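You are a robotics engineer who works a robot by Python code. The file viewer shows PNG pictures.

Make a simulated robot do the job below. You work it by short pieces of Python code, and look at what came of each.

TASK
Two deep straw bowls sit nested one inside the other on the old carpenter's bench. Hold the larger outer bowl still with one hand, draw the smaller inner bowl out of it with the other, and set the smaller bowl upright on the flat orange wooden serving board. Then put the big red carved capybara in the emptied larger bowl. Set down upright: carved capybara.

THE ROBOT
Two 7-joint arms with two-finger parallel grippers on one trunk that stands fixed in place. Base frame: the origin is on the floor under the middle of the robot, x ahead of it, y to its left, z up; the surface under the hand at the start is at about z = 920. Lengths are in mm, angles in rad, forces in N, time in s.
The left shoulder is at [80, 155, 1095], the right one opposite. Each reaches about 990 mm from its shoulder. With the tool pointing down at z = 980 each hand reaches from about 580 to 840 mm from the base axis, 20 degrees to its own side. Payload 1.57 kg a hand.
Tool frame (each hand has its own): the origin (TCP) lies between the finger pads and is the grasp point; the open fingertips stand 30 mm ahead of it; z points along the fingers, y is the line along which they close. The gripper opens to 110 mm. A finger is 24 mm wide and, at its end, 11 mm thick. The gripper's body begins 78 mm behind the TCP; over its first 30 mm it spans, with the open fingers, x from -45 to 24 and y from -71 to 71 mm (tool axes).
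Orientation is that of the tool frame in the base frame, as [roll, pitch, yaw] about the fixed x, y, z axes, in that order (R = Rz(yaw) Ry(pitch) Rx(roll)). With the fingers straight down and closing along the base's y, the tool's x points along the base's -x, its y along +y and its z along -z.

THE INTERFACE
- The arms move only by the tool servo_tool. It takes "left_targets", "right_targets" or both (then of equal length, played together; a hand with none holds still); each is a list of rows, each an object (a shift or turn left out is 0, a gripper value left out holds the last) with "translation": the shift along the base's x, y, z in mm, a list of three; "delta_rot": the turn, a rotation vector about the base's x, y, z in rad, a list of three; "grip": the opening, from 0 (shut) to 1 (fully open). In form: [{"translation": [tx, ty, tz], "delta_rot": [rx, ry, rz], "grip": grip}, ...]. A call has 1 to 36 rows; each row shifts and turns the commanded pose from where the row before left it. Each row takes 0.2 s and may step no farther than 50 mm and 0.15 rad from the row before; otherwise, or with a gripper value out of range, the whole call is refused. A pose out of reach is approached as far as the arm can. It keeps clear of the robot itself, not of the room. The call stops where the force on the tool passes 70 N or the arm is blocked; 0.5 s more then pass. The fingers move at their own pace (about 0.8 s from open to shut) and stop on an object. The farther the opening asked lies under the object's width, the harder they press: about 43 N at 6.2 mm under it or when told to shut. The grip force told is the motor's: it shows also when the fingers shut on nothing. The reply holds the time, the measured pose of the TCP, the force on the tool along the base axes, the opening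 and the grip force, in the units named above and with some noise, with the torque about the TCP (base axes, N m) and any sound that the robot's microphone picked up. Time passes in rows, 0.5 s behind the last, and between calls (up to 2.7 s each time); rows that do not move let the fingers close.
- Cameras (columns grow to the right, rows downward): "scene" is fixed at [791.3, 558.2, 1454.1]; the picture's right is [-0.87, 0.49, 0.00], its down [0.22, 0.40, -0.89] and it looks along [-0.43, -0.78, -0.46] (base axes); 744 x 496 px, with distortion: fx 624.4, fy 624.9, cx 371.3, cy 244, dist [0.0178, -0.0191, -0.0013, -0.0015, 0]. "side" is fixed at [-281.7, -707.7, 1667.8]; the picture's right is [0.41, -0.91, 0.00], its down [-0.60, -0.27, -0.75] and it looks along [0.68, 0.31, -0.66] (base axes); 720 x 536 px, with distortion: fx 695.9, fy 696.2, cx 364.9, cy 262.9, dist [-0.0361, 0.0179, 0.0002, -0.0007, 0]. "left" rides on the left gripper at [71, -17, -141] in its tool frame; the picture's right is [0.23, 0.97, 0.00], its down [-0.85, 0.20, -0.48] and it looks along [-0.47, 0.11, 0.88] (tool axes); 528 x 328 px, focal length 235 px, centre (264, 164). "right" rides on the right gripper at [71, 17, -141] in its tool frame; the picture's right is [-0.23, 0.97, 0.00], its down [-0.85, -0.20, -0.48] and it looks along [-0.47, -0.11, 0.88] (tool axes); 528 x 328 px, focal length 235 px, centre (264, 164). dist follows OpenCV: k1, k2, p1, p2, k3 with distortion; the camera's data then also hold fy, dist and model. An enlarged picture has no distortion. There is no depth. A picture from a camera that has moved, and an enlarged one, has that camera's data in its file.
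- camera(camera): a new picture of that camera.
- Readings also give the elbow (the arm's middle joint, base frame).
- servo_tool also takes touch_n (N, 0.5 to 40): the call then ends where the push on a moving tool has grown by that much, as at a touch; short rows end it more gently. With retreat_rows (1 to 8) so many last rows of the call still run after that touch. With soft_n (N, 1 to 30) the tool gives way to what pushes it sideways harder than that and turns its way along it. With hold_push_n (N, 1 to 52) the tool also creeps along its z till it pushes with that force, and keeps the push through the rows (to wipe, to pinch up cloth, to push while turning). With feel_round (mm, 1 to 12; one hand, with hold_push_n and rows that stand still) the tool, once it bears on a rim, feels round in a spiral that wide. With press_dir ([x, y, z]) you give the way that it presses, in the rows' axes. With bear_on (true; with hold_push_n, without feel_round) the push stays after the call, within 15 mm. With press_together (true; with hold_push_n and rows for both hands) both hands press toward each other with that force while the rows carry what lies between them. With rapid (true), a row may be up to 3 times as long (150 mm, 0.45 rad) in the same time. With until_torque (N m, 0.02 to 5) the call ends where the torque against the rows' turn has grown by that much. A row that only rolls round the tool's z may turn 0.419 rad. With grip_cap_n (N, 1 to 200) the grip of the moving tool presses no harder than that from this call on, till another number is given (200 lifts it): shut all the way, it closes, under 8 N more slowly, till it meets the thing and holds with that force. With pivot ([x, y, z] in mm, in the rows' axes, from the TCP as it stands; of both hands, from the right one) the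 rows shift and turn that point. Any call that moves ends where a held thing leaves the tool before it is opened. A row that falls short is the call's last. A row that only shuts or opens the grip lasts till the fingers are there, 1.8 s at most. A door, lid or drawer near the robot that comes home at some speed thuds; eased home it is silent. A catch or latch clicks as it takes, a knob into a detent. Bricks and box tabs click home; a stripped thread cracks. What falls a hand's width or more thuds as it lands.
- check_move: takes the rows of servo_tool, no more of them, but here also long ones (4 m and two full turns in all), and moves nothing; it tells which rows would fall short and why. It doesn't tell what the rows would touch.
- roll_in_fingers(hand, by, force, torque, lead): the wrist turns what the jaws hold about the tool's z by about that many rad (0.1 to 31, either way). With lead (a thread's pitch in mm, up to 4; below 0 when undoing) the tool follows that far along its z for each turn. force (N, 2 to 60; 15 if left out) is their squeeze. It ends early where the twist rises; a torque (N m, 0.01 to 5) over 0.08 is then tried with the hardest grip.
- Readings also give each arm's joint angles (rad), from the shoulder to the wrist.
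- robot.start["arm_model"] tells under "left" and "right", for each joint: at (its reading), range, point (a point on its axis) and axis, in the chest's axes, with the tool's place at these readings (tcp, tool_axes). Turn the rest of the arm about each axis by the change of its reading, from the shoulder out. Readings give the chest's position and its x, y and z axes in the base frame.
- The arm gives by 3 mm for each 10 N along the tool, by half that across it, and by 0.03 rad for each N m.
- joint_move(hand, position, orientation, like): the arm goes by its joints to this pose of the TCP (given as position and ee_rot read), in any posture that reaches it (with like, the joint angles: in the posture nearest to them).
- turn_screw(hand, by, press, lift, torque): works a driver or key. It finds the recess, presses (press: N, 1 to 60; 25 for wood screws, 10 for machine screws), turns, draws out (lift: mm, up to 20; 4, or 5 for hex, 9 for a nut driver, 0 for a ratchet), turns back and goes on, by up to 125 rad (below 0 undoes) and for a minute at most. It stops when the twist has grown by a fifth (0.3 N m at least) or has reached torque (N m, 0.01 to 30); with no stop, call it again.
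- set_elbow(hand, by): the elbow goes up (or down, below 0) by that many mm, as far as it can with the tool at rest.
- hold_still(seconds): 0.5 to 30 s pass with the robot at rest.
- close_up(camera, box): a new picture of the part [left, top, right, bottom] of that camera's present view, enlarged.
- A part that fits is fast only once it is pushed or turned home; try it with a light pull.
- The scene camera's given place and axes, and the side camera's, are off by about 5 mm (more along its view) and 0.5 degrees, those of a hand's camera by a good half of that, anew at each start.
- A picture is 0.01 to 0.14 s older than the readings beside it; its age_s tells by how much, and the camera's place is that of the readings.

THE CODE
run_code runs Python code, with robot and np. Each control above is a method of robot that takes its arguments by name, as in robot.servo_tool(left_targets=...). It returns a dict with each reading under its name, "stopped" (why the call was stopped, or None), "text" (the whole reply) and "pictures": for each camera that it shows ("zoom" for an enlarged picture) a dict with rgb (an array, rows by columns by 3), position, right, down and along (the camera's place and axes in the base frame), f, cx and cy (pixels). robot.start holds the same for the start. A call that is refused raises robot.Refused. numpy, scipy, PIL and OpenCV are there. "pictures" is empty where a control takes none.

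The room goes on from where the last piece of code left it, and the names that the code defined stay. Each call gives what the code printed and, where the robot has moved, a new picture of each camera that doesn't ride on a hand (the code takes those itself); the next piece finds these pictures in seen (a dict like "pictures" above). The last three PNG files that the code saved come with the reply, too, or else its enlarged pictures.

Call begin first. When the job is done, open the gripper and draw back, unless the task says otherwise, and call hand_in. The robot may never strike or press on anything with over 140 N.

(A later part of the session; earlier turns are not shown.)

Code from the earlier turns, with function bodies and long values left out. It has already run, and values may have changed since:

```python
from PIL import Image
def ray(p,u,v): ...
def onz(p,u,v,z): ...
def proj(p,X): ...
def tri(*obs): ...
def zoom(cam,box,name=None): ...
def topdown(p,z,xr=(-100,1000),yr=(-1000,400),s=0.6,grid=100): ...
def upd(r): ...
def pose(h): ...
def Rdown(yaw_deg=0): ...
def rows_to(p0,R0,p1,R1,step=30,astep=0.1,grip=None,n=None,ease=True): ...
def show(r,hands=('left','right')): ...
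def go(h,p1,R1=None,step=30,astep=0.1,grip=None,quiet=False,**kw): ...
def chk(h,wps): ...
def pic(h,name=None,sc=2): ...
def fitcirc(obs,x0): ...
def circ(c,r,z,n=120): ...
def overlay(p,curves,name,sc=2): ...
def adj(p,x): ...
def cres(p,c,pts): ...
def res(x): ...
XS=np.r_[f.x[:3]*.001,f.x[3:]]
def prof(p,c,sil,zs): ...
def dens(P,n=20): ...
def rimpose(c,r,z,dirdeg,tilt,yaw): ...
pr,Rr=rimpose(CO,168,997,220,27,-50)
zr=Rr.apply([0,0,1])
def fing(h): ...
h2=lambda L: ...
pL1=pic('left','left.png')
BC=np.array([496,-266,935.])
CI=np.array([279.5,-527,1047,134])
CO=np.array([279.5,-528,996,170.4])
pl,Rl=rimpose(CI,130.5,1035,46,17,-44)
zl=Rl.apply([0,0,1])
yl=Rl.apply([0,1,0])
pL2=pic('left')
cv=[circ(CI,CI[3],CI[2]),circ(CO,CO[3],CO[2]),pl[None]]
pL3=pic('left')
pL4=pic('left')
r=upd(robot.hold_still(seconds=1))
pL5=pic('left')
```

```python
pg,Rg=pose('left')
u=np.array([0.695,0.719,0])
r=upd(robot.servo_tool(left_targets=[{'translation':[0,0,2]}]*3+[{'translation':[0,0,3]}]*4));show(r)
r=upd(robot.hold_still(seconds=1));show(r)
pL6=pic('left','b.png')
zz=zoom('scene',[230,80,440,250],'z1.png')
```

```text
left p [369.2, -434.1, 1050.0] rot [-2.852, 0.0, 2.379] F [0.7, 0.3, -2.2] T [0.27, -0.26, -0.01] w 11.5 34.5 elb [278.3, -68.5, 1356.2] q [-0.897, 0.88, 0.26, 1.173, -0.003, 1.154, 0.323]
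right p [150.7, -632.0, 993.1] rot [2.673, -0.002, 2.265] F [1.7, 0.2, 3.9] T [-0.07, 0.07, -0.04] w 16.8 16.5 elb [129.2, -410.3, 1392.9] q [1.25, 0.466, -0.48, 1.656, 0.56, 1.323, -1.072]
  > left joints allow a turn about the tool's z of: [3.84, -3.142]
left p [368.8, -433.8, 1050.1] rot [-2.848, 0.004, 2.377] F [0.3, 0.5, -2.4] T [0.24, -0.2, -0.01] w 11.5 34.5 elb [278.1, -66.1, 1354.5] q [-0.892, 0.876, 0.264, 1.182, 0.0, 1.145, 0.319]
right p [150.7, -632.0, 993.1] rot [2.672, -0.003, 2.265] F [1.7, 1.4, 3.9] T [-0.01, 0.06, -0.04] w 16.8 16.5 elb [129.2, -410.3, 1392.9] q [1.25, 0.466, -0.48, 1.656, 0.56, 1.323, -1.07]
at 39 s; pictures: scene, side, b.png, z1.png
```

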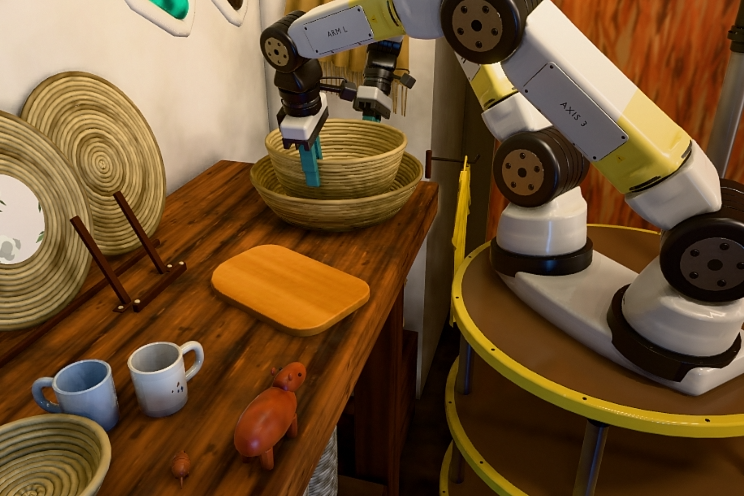

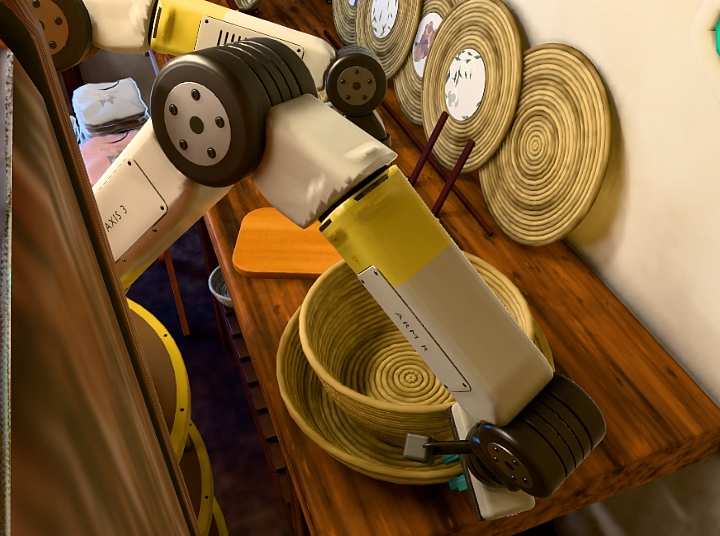

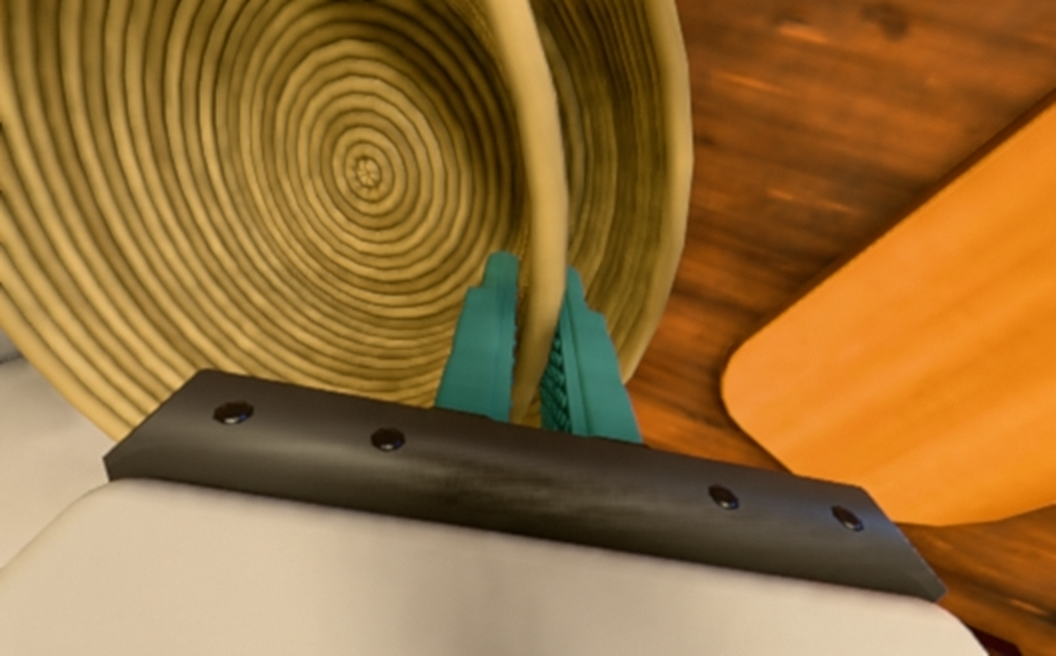

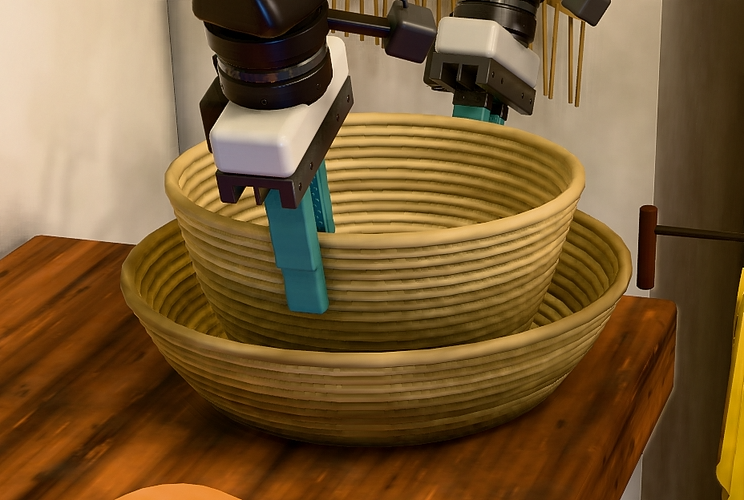

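```python
p,_=pose('left')
rows=[{'translation':(u*4+[0,0,3]).tolist()}]*5+[{'translation':(u*1.0+[0,0,7]).tolist()}]*12+[{'translation':[0,0,3]}]
r=upd(robot.servo_tool(left_targets=rows,touch_n=8));show(r)
r=upd(robot.hold_still(seconds=0.6));show(r)
pL7=pic('left','b.png')
zz=zoom('scene',[210,50,440,250],'z1.png')
```

```text
left p [392.5, -411.2, 1153.4] rot [-2.848, 0.004, 2.377] F [-0.4, -0.1, -3.7] T [0.24, -0.21, 0.03] w 11.5 35.0 elb [271.9, -46.3, 1373.6] q [-0.871, 0.815, 0.271, 0.986, 0.007, 1.403, 0.314]
right p [150.7, -632.0, 993.1] rot [2.672, -0.004, 2.265] F [0.1, -0.2, 4.3] T [0.02, 0.09, -0.03] w 16.8 16.8 elb [130.5, -409.8, 1392.6] q [1.25, 0.466, -0.48, 1.656, 0.56, 1.323, -1.07]
  > left joints allow a turn about the tool's z of: [3.665, -2.967]
left p [392.4, -411.2, 1153.1] rot [-2.848, 0.004, 2.377] F [0.1, 0.2, -3.5] T [0.25, -0.23, -0.01] w 11.5 34.7 elb [271.9, -46.3, 1373.6] q [-0.871, 0.815, 0.271, 0.988, 0.007, 1.401, 0.314]
right p [150.7, -632.0, 993.1] rot [2.672, -0.004, 2.265] F [1.6, -0.5, 2.5] T [-0.01, 0.09, -0.01] w 16.8 16.7 elb [130.5, -409.8, 1392.6] q [1.25, 0.466, -0.48, 1.656, 0.56, 1.323, -1.07]
at 45 s; pictures: scene, side, b.png, z1.png
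```

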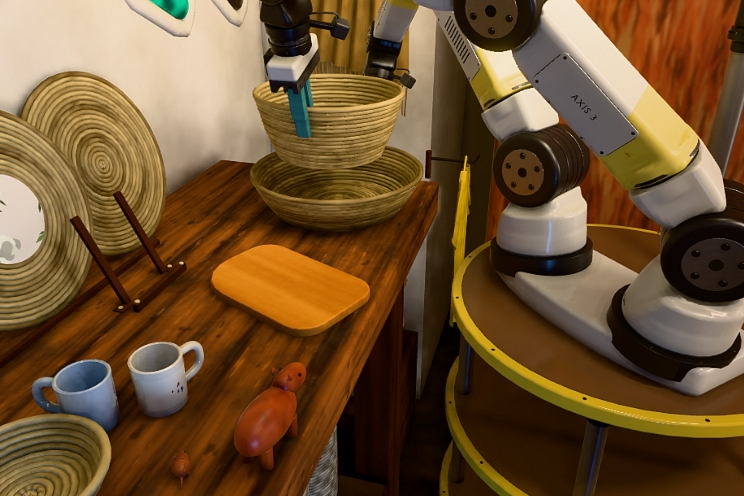

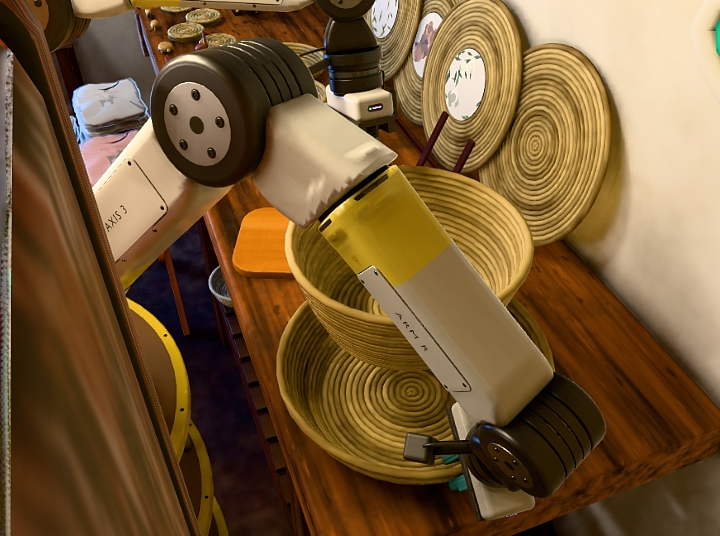

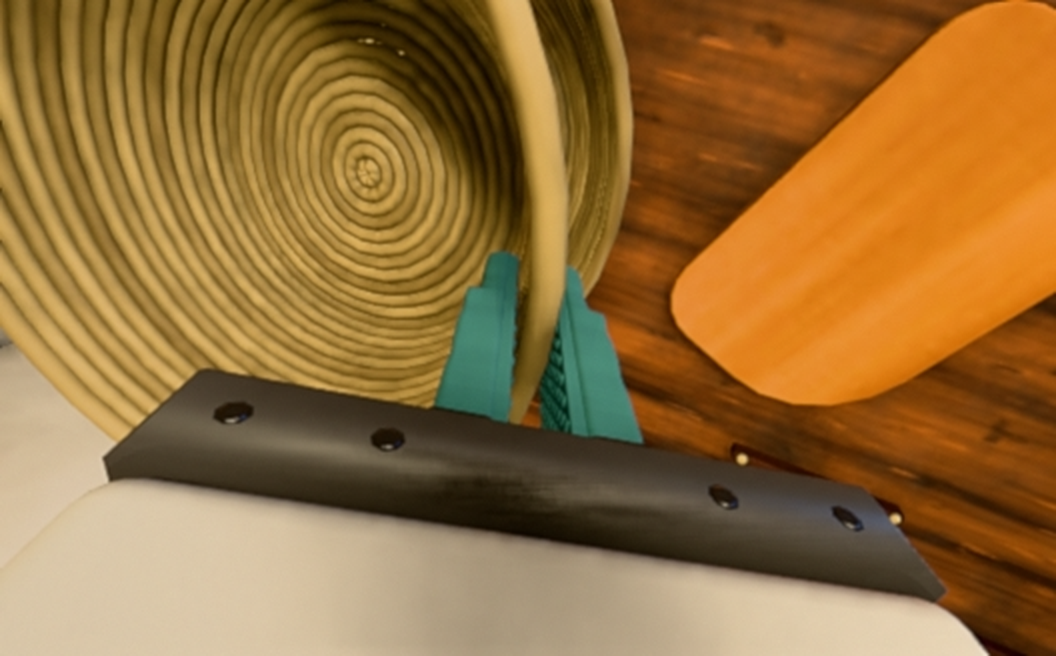

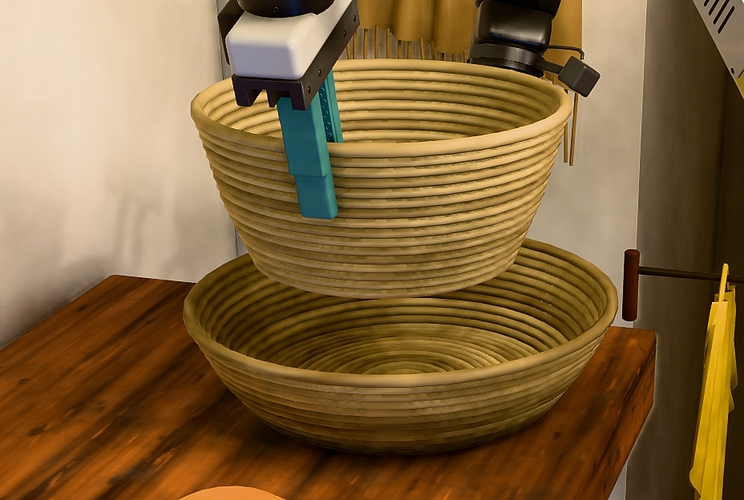

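```python
off=np.array([-89,-91.5,0])
tp=BC-off
p,Rh=pose('left')
go('left',[tp[0],tp[1],1153],Rl,step=18)
go('left',[tp[0],tp[1],1068],Rl,step=12)
pL8=pic('left','b.png')
print('floor centre',onz(pL8,183,86,940+34))
z6=zoom('scene',[170,130,410,350],'z1.png')
```

```text
left p [584.8, -173.9, 1153.2] rot [-2.843, -0.005, 2.379] F [-0.1, 0.5, -1.4] T [0.25, -0.24, 0.05] w 11.5 34.3 elb [343.5, 77.1, 1379.2] q [-0.41, 0.728, 0.234, 1.035, 0.005, 1.531, -0.15]
  > left joints allow a turn about the tool's z of: [3.142, -3.491]
left p [583.8, -176.7, 1066.3] rot [-2.842, 0.001, 2.371] F [-0.4, 0.8, -3.0] T [0.21, -0.23, -0.01] w 11.5 34.7 elb [351.5, 82.9, 1369.0] q [-0.379, 0.756, 0.232, 1.234, 0.0, 1.307, -0.197]
  > left joints allow a turn about the tool's z of: [3.316, -3.665]
floor centre [ 494.288 -262.271  974.   ]
at 51 s; pictures: scene, side, b.png, z1.png
```

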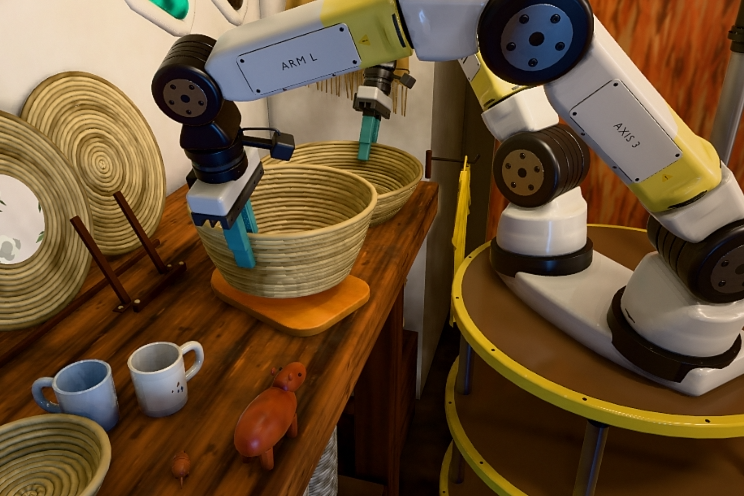

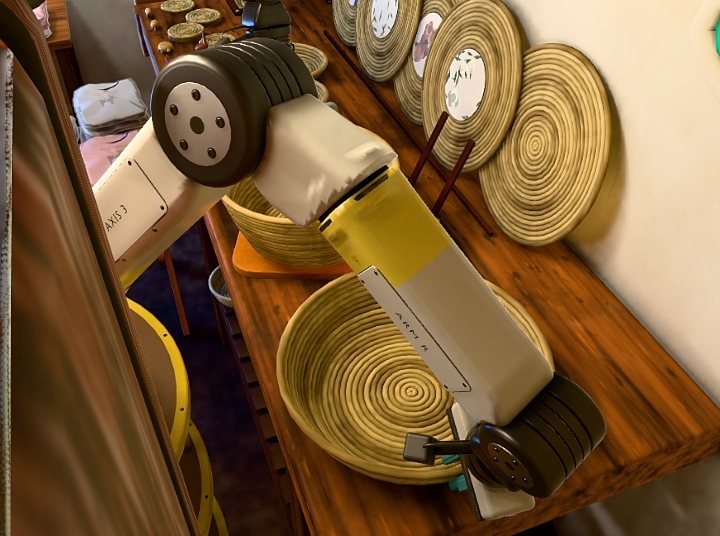

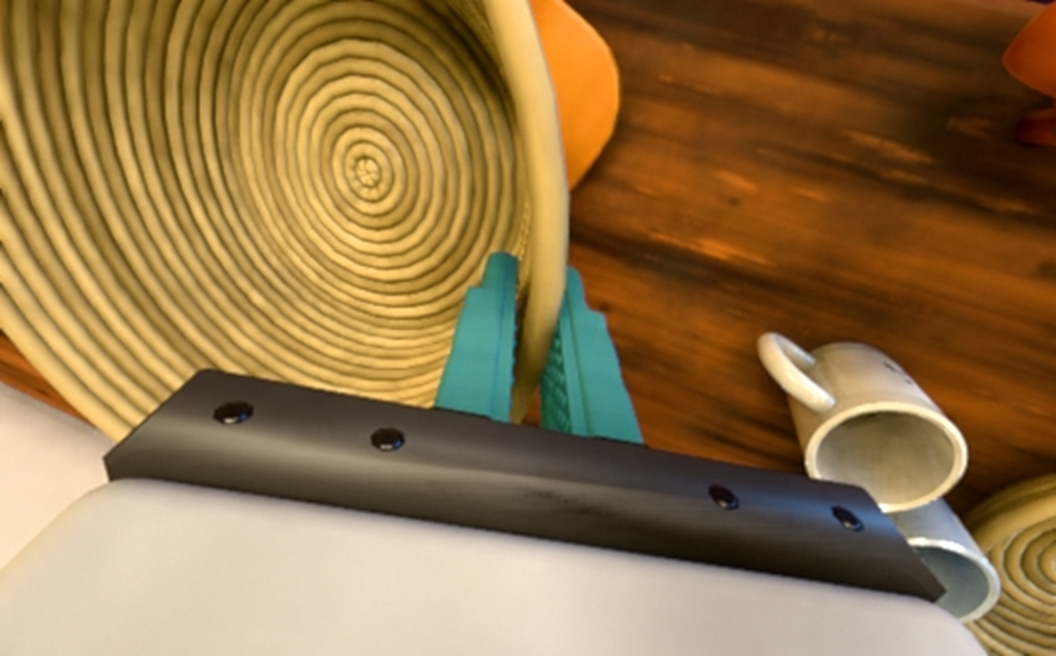

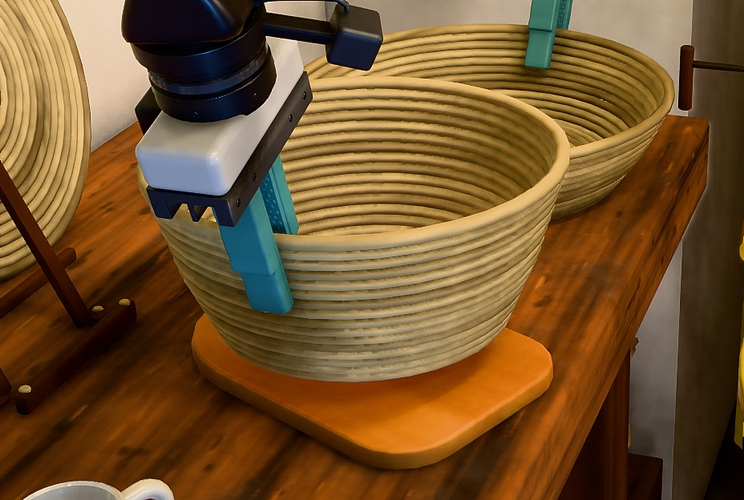

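```python
r=upd(robot.servo_tool(left_targets=[{'translation':[0.2,0,-4]}]*4+[{'translation':[0,0,-1.2]}]*18,touch_n=3));show(r,('left',))
r=upd(robot.hold_still(seconds=1));show(r,('left',))
z6=zoom('scene',[170,130,410,350],'z1.png')
```

```text
left p [584.1, -177.6, 1041.6] rot [-2.838, 0.0, 2.369] F [0.3, 0.3, -2.3] T [0.25, -0.12, 0.01] w 11.5 35.2 elb [358.2, 77.8, 1362.8] q [-0.372, 0.78, 0.23, 1.264, 0.0, 1.258, -0.208]
STOPPED stopped in row 14 (left hand): the force on the tool changed by as much as was asked; the commanded pose now lies on the row's line, as far along as the tool got
  > left joints allow a turn about the tool's z of: [3.316, -3.665]
  > stopped in row 14 (left hand): the force on the tool changed by as much as was asked; the commanded pose now lies on the row's line, as far along as the tool got
left p [584.1, -177.6, 1041.7] rot [-2.838, 0.0, 2.369] F [-0.4, -0.2, -0.7] T [0.18, -0.15, -0.05] w 11.5 34.7 elb [358.2, 77.8, 1362.8] q [-0.372, 0.78, 0.229, 1.264, -0.002, 1.258, -0.208]
at 56 s; pictures: scene, side, z1.png
```

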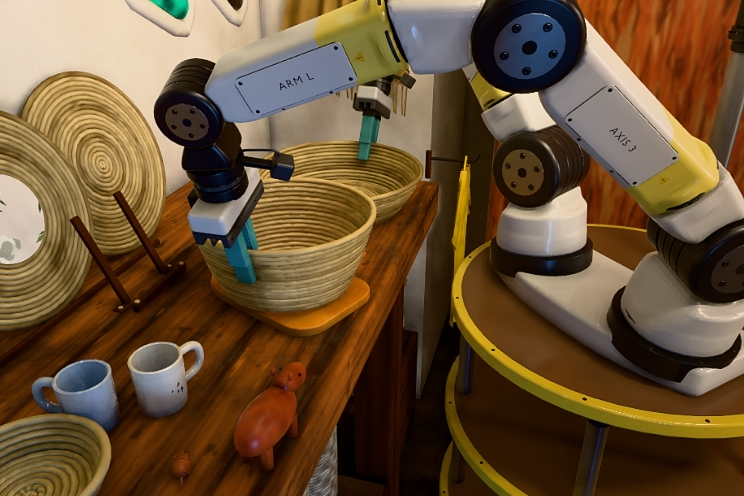

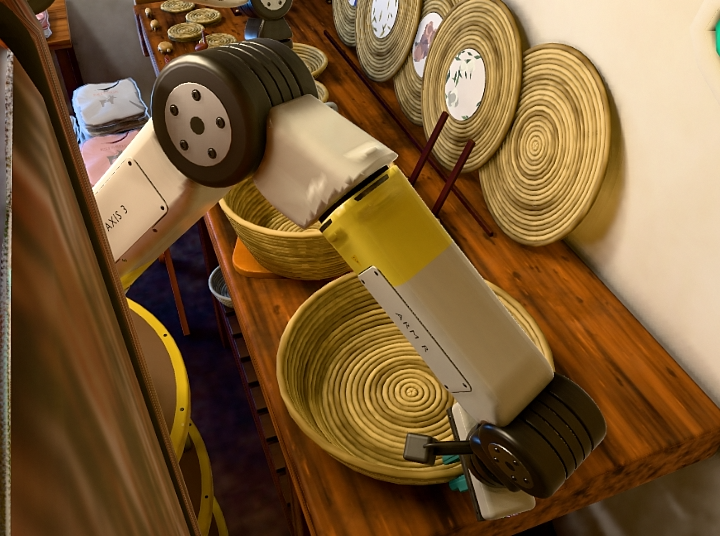

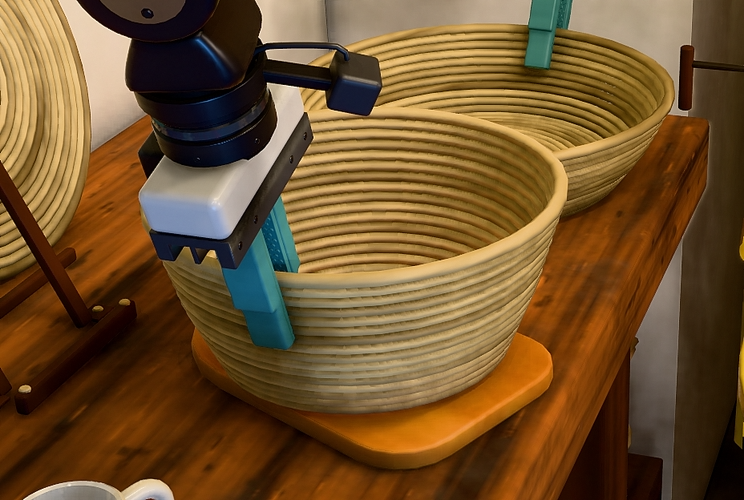

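```python
r=upd(robot.servo_tool(left_targets=[{'translation':[0,0,-0.5]}]*3+[{}]*4));show(r,('left',))
r=upd(robot.servo_tool(left_targets=[{'grip':0.12},{'grip':0.16},{'grip':0.22},{'grip':0.3},{'grip':0.36},{},{}]));show(r,('left',))
p,Rh=pose('left')
if r['left_gripper_width']>30:
    go('left',p-zl*75,Rl,step=12,touch_n=5)
    go('left',p-zl*75+[0,0,60],Rl,step=25)
pL9=pic('left','b.png')
z6=zoom('scene',[170,130,410,350],'z1.png')
```

```text
left p [584.2, -177.2, 1041.2] rot [-2.837, 0.0, 2.371] F [0.6, -0.3, 2.9] T [0.24, 0.25, 0.04] w 11.5 34.8 elb [358.2, 77.8, 1362.8] q [-0.37, 0.78, 0.229, 1.264, 0.0, 1.257, -0.208]
  > left joints allow a turn about the tool's z of: [3.316, -3.665]
left p [584.4, -177.8, 1041.4] rot [-2.84, -0.005, 2.369] F [0.5, -0.2, -0.2] T [-0.03, -0.01, 0.01] w 39.6 0.1 elb [360.1, 77.9, 1363.2] q [-0.375, 0.785, 0.229, 1.255, -0.003, 1.265, -0.204]
  > left joints allow a turn about the tool's z of: [3.316, -3.665]
left p [599.0, -158.8, 1112.6] rot [-2.846, 0.007, 2.378] F [-0.2, -0.4, -1.1] T [-0.01, -0.01, -0.02] w 39.6 0.2 elb [350.3, 87.6, 1372.5] q [-0.365, 0.744, 0.229, 1.114, 0.0, 1.433, -0.204]
  > left joints allow a turn about the tool's z of: [3.142, -3.491]
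left p [601.1, -164.1, 1171.2] rot [-2.848, -0.001, 2.371] F [0.5, 0.4, 0.3] T [-0.01, -0.02, -0.02] w 39.6 0.1 elb [350.6, 73.2, 1368.5] q [-0.4, 0.763, 0.23, 0.911, -0.005, 1.623, -0.175]
  > left joints allow a turn about the tool's z of: [3.142, -3.491]
at 65 s; pictures: scene, side, b.png, z1.png
```

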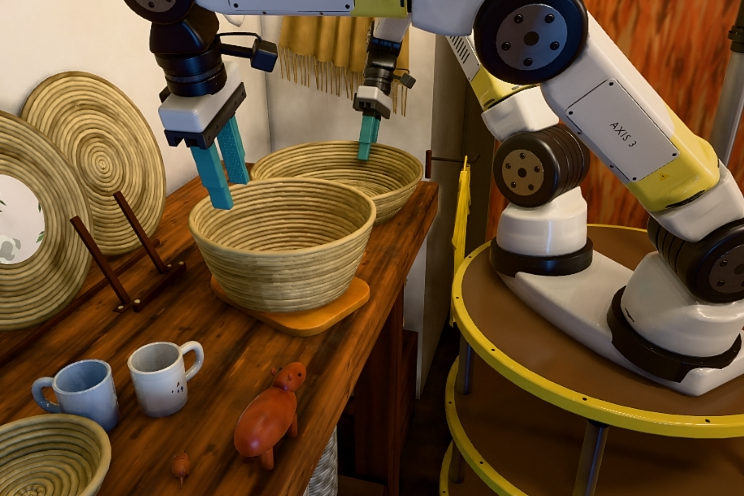

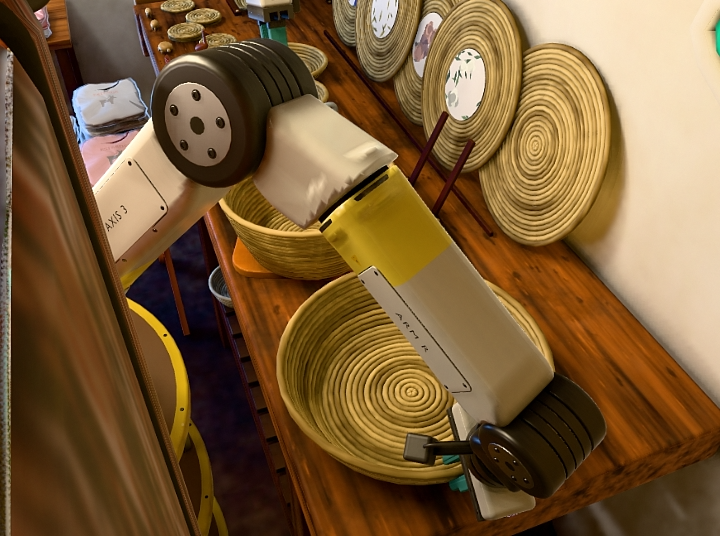

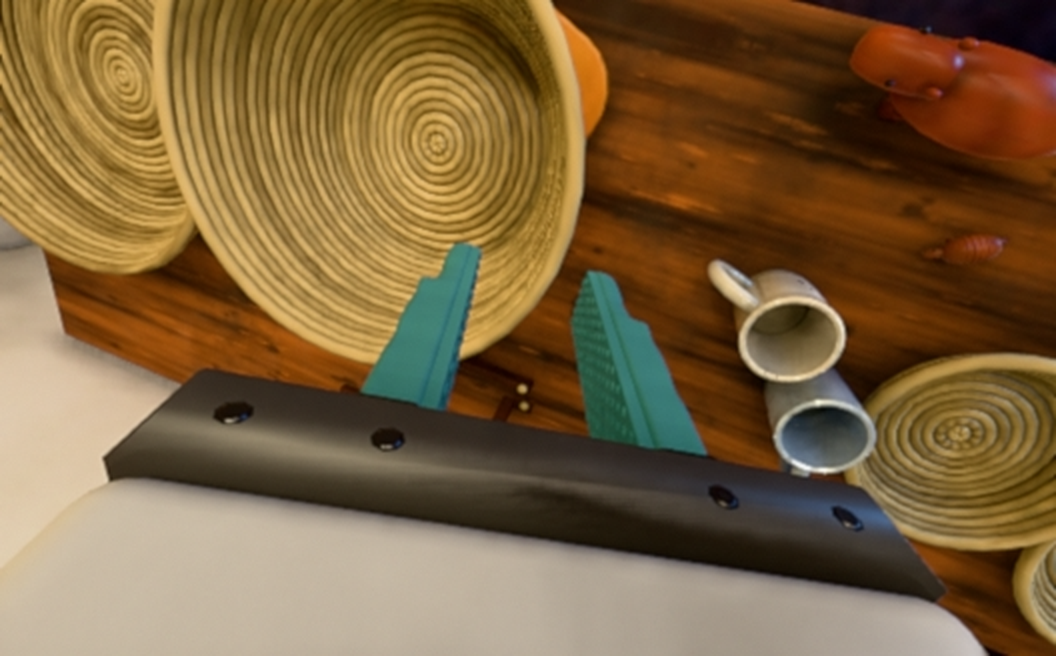

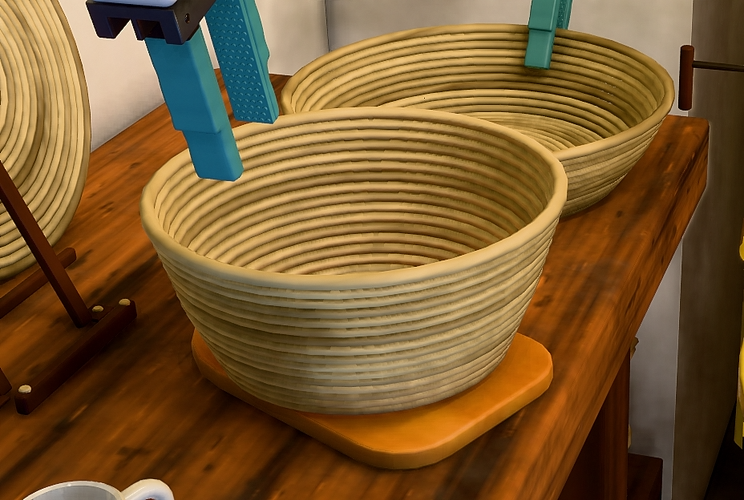

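```python
r=upd(robot.servo_tool(right_targets=[{'grip':0.18},{'grip':0.22},{'grip':0.28},{'grip':0.34},{},{}]));show(r,('right',))
p,Rh=pose('right')
if r['right_gripper_width']>30:
    go('right',p-zr*65,Rr,step=12,touch_n=5)
    go('right',[91,-600,1218],Rdown(-20),step=25)
go('left',[630,30,1170],Rdown(-50),grip=1.0,step=30)
pL10=pic('left','b.png')
z7=zoom('side',[130,0,340,180],'z1.png')
z8=zoom('scene',[200,340,340,490],'z2.png')
```

```text
right p [151.1, -632.0, 995.3] rot [2.672, -0.004, 2.265] F [-0.3, -0.4, -0.6] T [0.0, -0.02, -0.01] w 36.8 0.0 elb [132.2, -406.7, 1394.1] q [1.25, 0.468, -0.48, 1.653, 0.559, 1.326, -1.068]
  > right joints allow a turn about the tool's z of: [4.538, -2.094]
right p [127.6, -651.6, 1052.8] rot [2.672, 0.001, 2.267] F [-0.1, -0.2, -0.3] T [-0.01, 0.03, 0.04] w 36.8 0.0 elb [115.4, -405.1, 1400.8] q [1.295, 0.445, -0.497, 1.511, 0.531, 1.485, -1.044]
  > right joints allow a turn about the tool's z of: [4.363, -2.094]
right p [92.5, -600.3, 1218.3] rot [3.14, -0.002, 2.791] F [0.4, 0.0, 0.3] T [-0.01, -0.01, 0.01] w 36.8 0.1 elb [78.5, -252.0, 1480.8] q [1.073, -0.019, -0.466, 1.581, -0.012, 1.419, -1.187]
  > right joints allow a turn about the tool's z of: [4.189, -1.745]
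left p [629.9, 31.6, 1172.7] rot [-3.139, -0.003, 2.272] F [0.5, -0.9, 0.5] T [0.07, 0.0, 0.01] w 109.6 0.0 elb [300.9, 154.3, 1424.0] q [-0.215, 0.511, 0.143, 1.241, -0.222, 1.45, -0.494]
  > left joints allow a turn about the tool's z of: [2.793, -4.363]
at 74 s; pictures: scene, side, b.png, z1.png, z2.png
```

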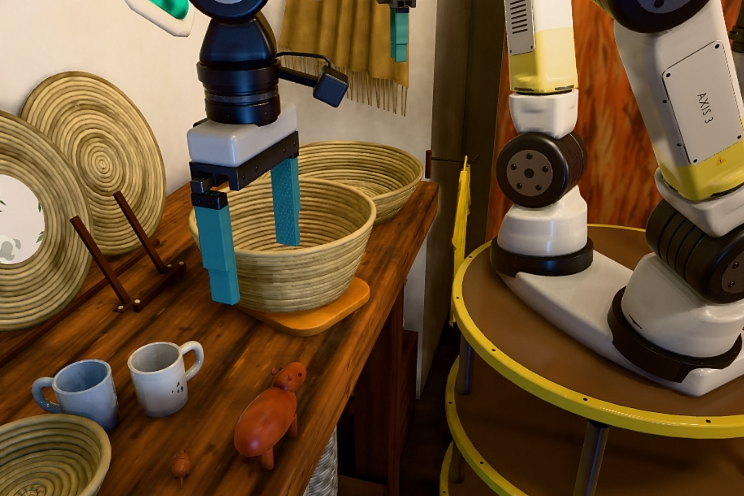

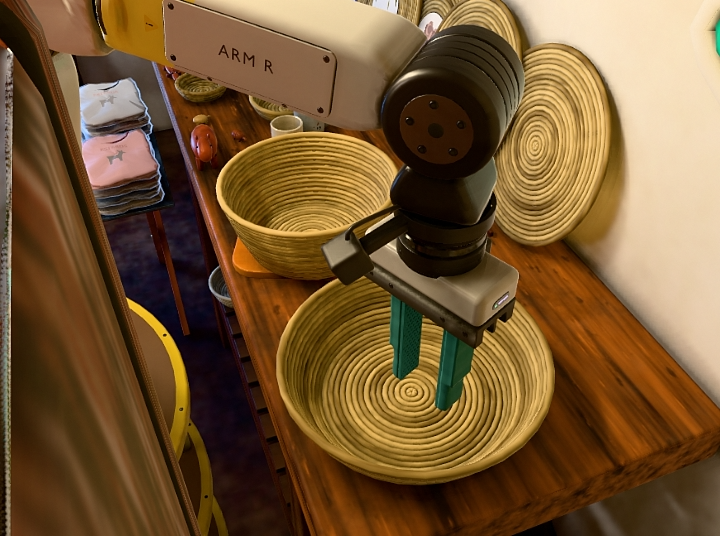

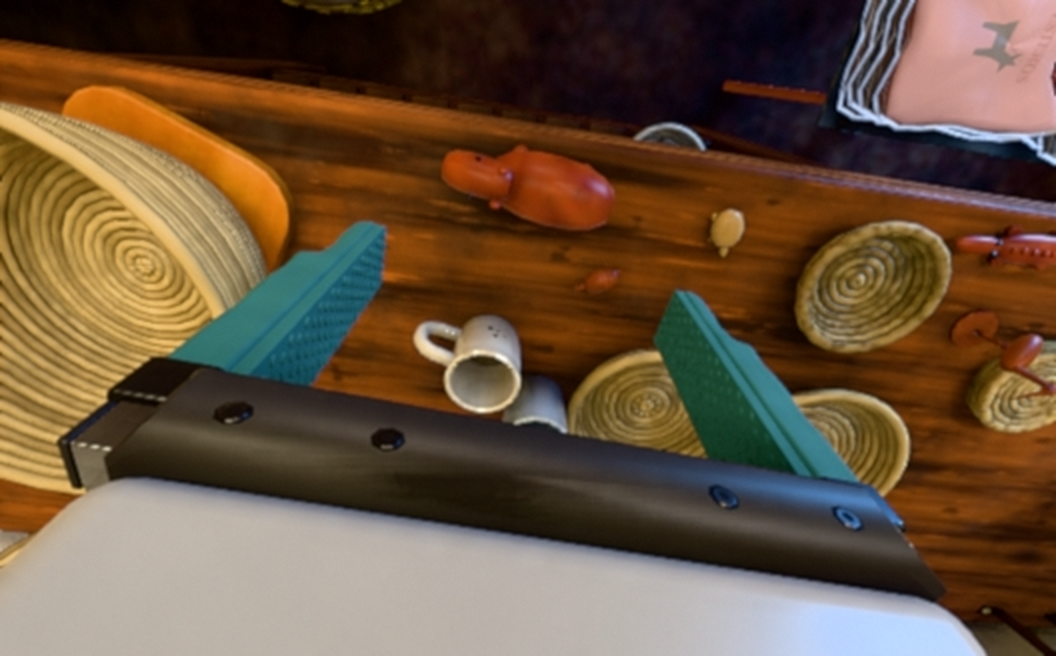

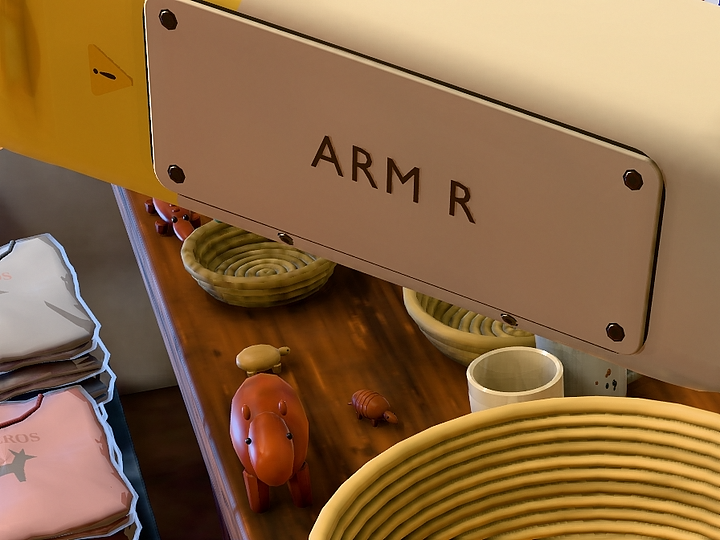

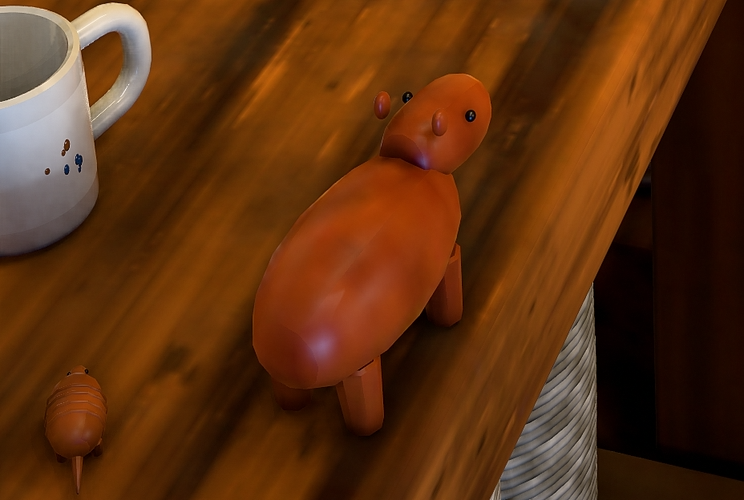

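```python
za=zoom('left',[200,55,330,135])
go('left',[650,60,1110],Rdown(39),step=25)
pL11=pic('left','b.png')
zb=zoom('left',[190,30,350,170])
z8c=adj(z8,XS)
ims=[topdown(p,968,xr=(540,740),yr=(-50,150),s=3,grid=20) for p in (za,pL11)]
W=Image.new('RGB',(1200,600));W.paste(ims[0],(0,0));W.paste(ims[1],(600,0));W.save('a.png')
print('feet',[onz(z8c,*q,920).round(1) for q in [(364,424),(444,316),(293,398)]])
Image.fromarray(zb['rgb']).resize((1056,656),Image.LANCZOS).save('c.png')
```

```text
left p [649.6, 58.4, 1108.7] rot [3.135, 0.004, -2.465] F [-0.1, -0.1, 1.1] T [0.02, 0.02, 0.0] w 109.6 0.0 elb [309.5, 129.2, 1414.3] q [-0.349, 0.565, -0.183, 1.326, -0.068, 1.29, 0.892]
  > left joints allow a turn about the tool's z of: [4.363, -2.793]
feet [array([653.3,  67.3, 920. ]), array([612.3,  35.2, 920. ]), array([669.9,  45.6, 920. ])]
at 78 s; pictures: scene, side, b.png, a.png, c.png
```

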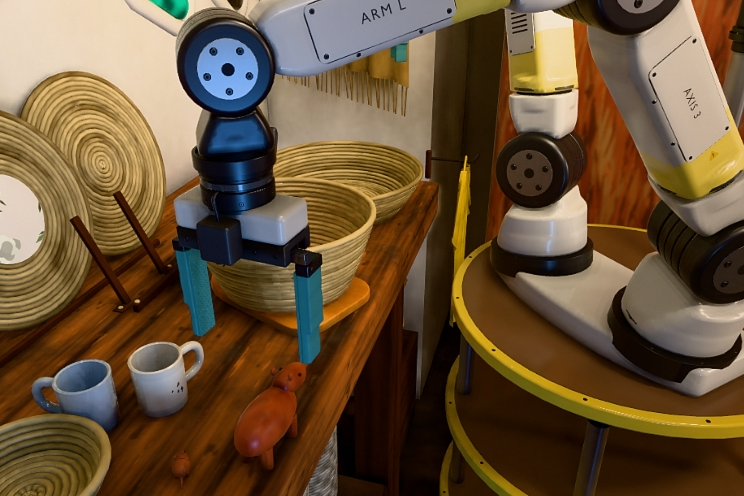

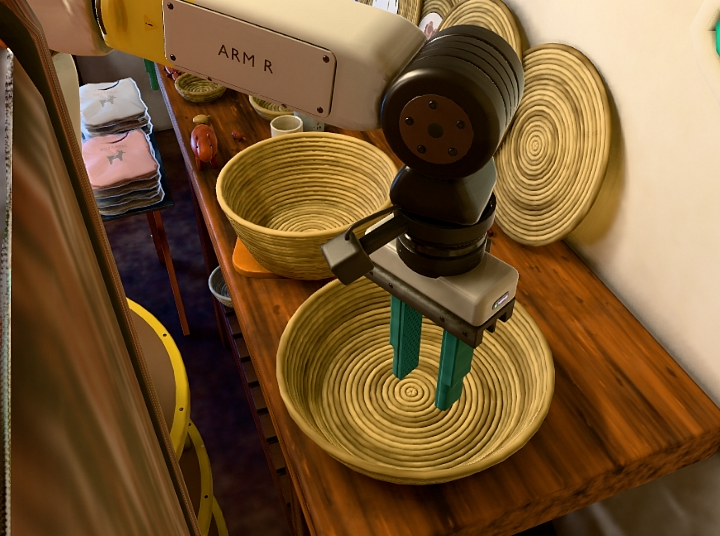

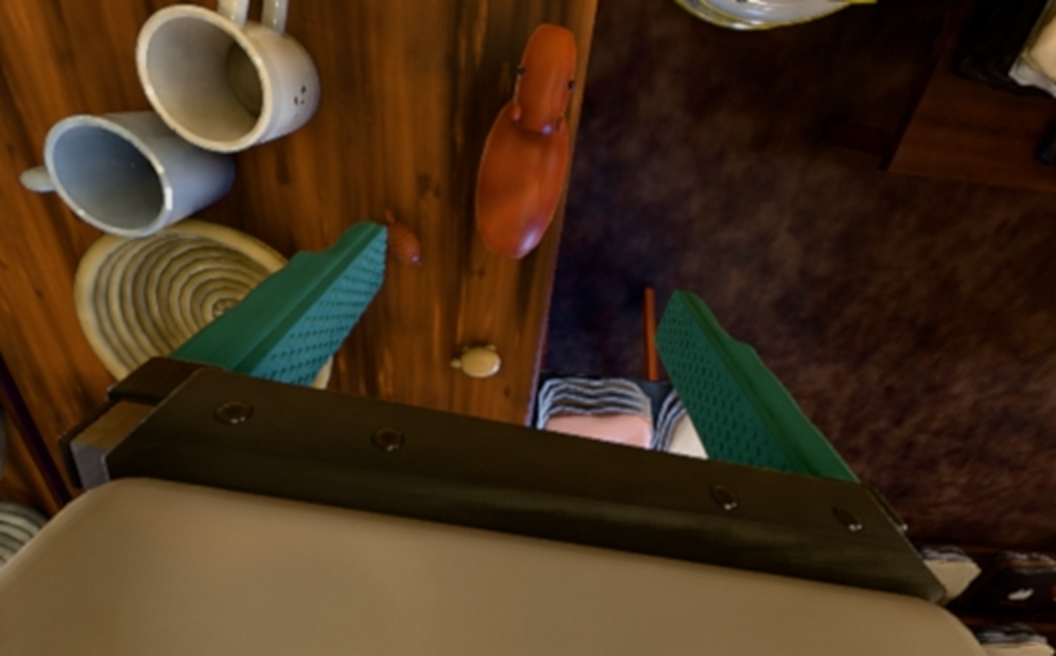

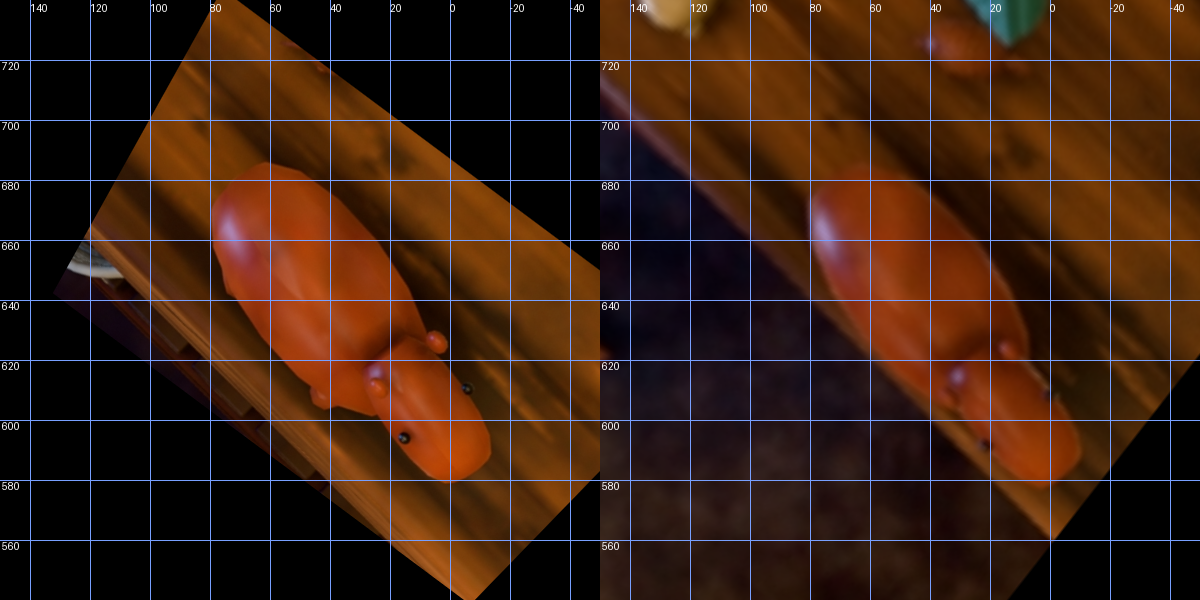

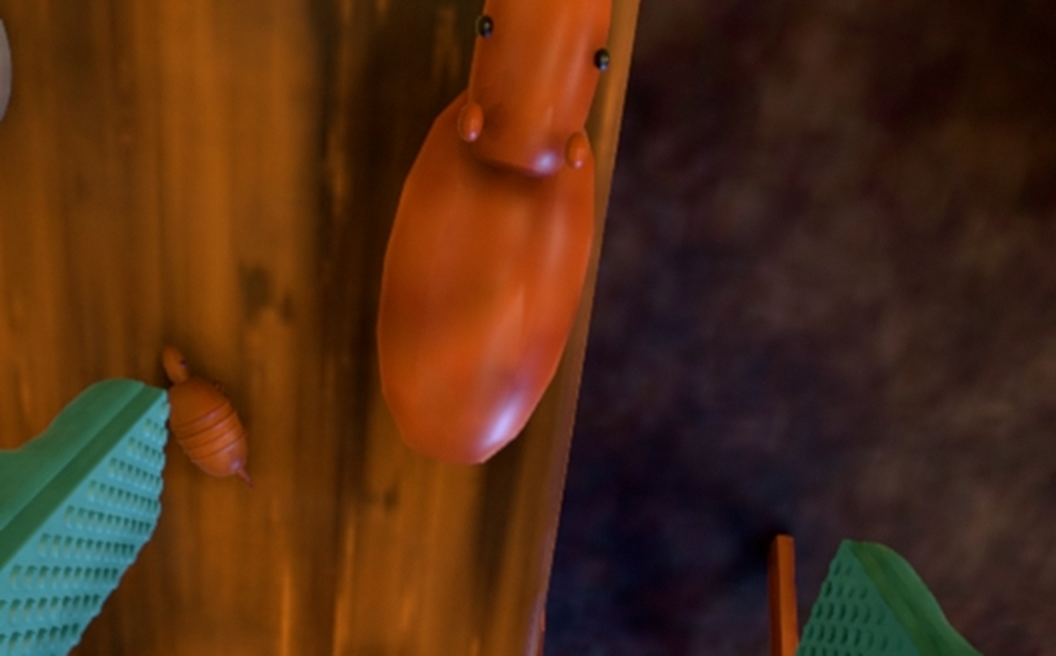

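```python
print(tri((z8c,357,272),(pL11,261.5,91),(za,*proj(za,np.array([642,44,968.]))[0])))
print('armadillo',tri((z8c,77,420),(pL11,202,122)))
Rc=Rdown(39.3)
pc=np.array([638.5,42.5,966])
go('left',pc+[0,0,70],Rc,step=20,grip=0.75)
pL12=pic('left');overlay(pL12,fing('left')+[pc[None]],'a.png')
go('left',pc,Rc,step=10,touch_n=4)
pL13=pic('left');overlay(pL13,fing('left')+[pc[None]],'b.png')
zz=zoom('scene',[170,310,370,490],'z2.png')
```

```text
(array([643.503,  45.01 , 962.638]), [0.6, 1.4, 1.6])
armadillo (array([736.954,  33.428, 933.634]), [1.5, 1.5])
left p [637.7, 44.0, 1035.4] rot [-3.141, -0.001, -2.454] F [0.8, -0.3, 0.6] T [-0.01, 0.05, 0.0] w 82.9 0.1 elb [318.2, 122.4, 1408.7] q [-0.361, 0.597, -0.18, 1.494, -0.061, 1.089, 0.927]
  > left joints allow a turn about the tool's z of: [4.538, -2.793]
left p [639.9, 42.5, 964.5] rot [-3.14, -0.001, -2.454] F [0.6, 0.6, -0.2] T [0.03, 0.04, -0.04] w 82.9 0.0 elb [344.9, 112.2, 1387.5] q [-0.344, 0.681, -0.178, 1.569, -0.052, 0.93, 0.923]
  > left joints allow a turn about the tool's z of: [4.538, -2.793]
at 83 s; pictures: scene, side, a.png, b.png, z2.png
```

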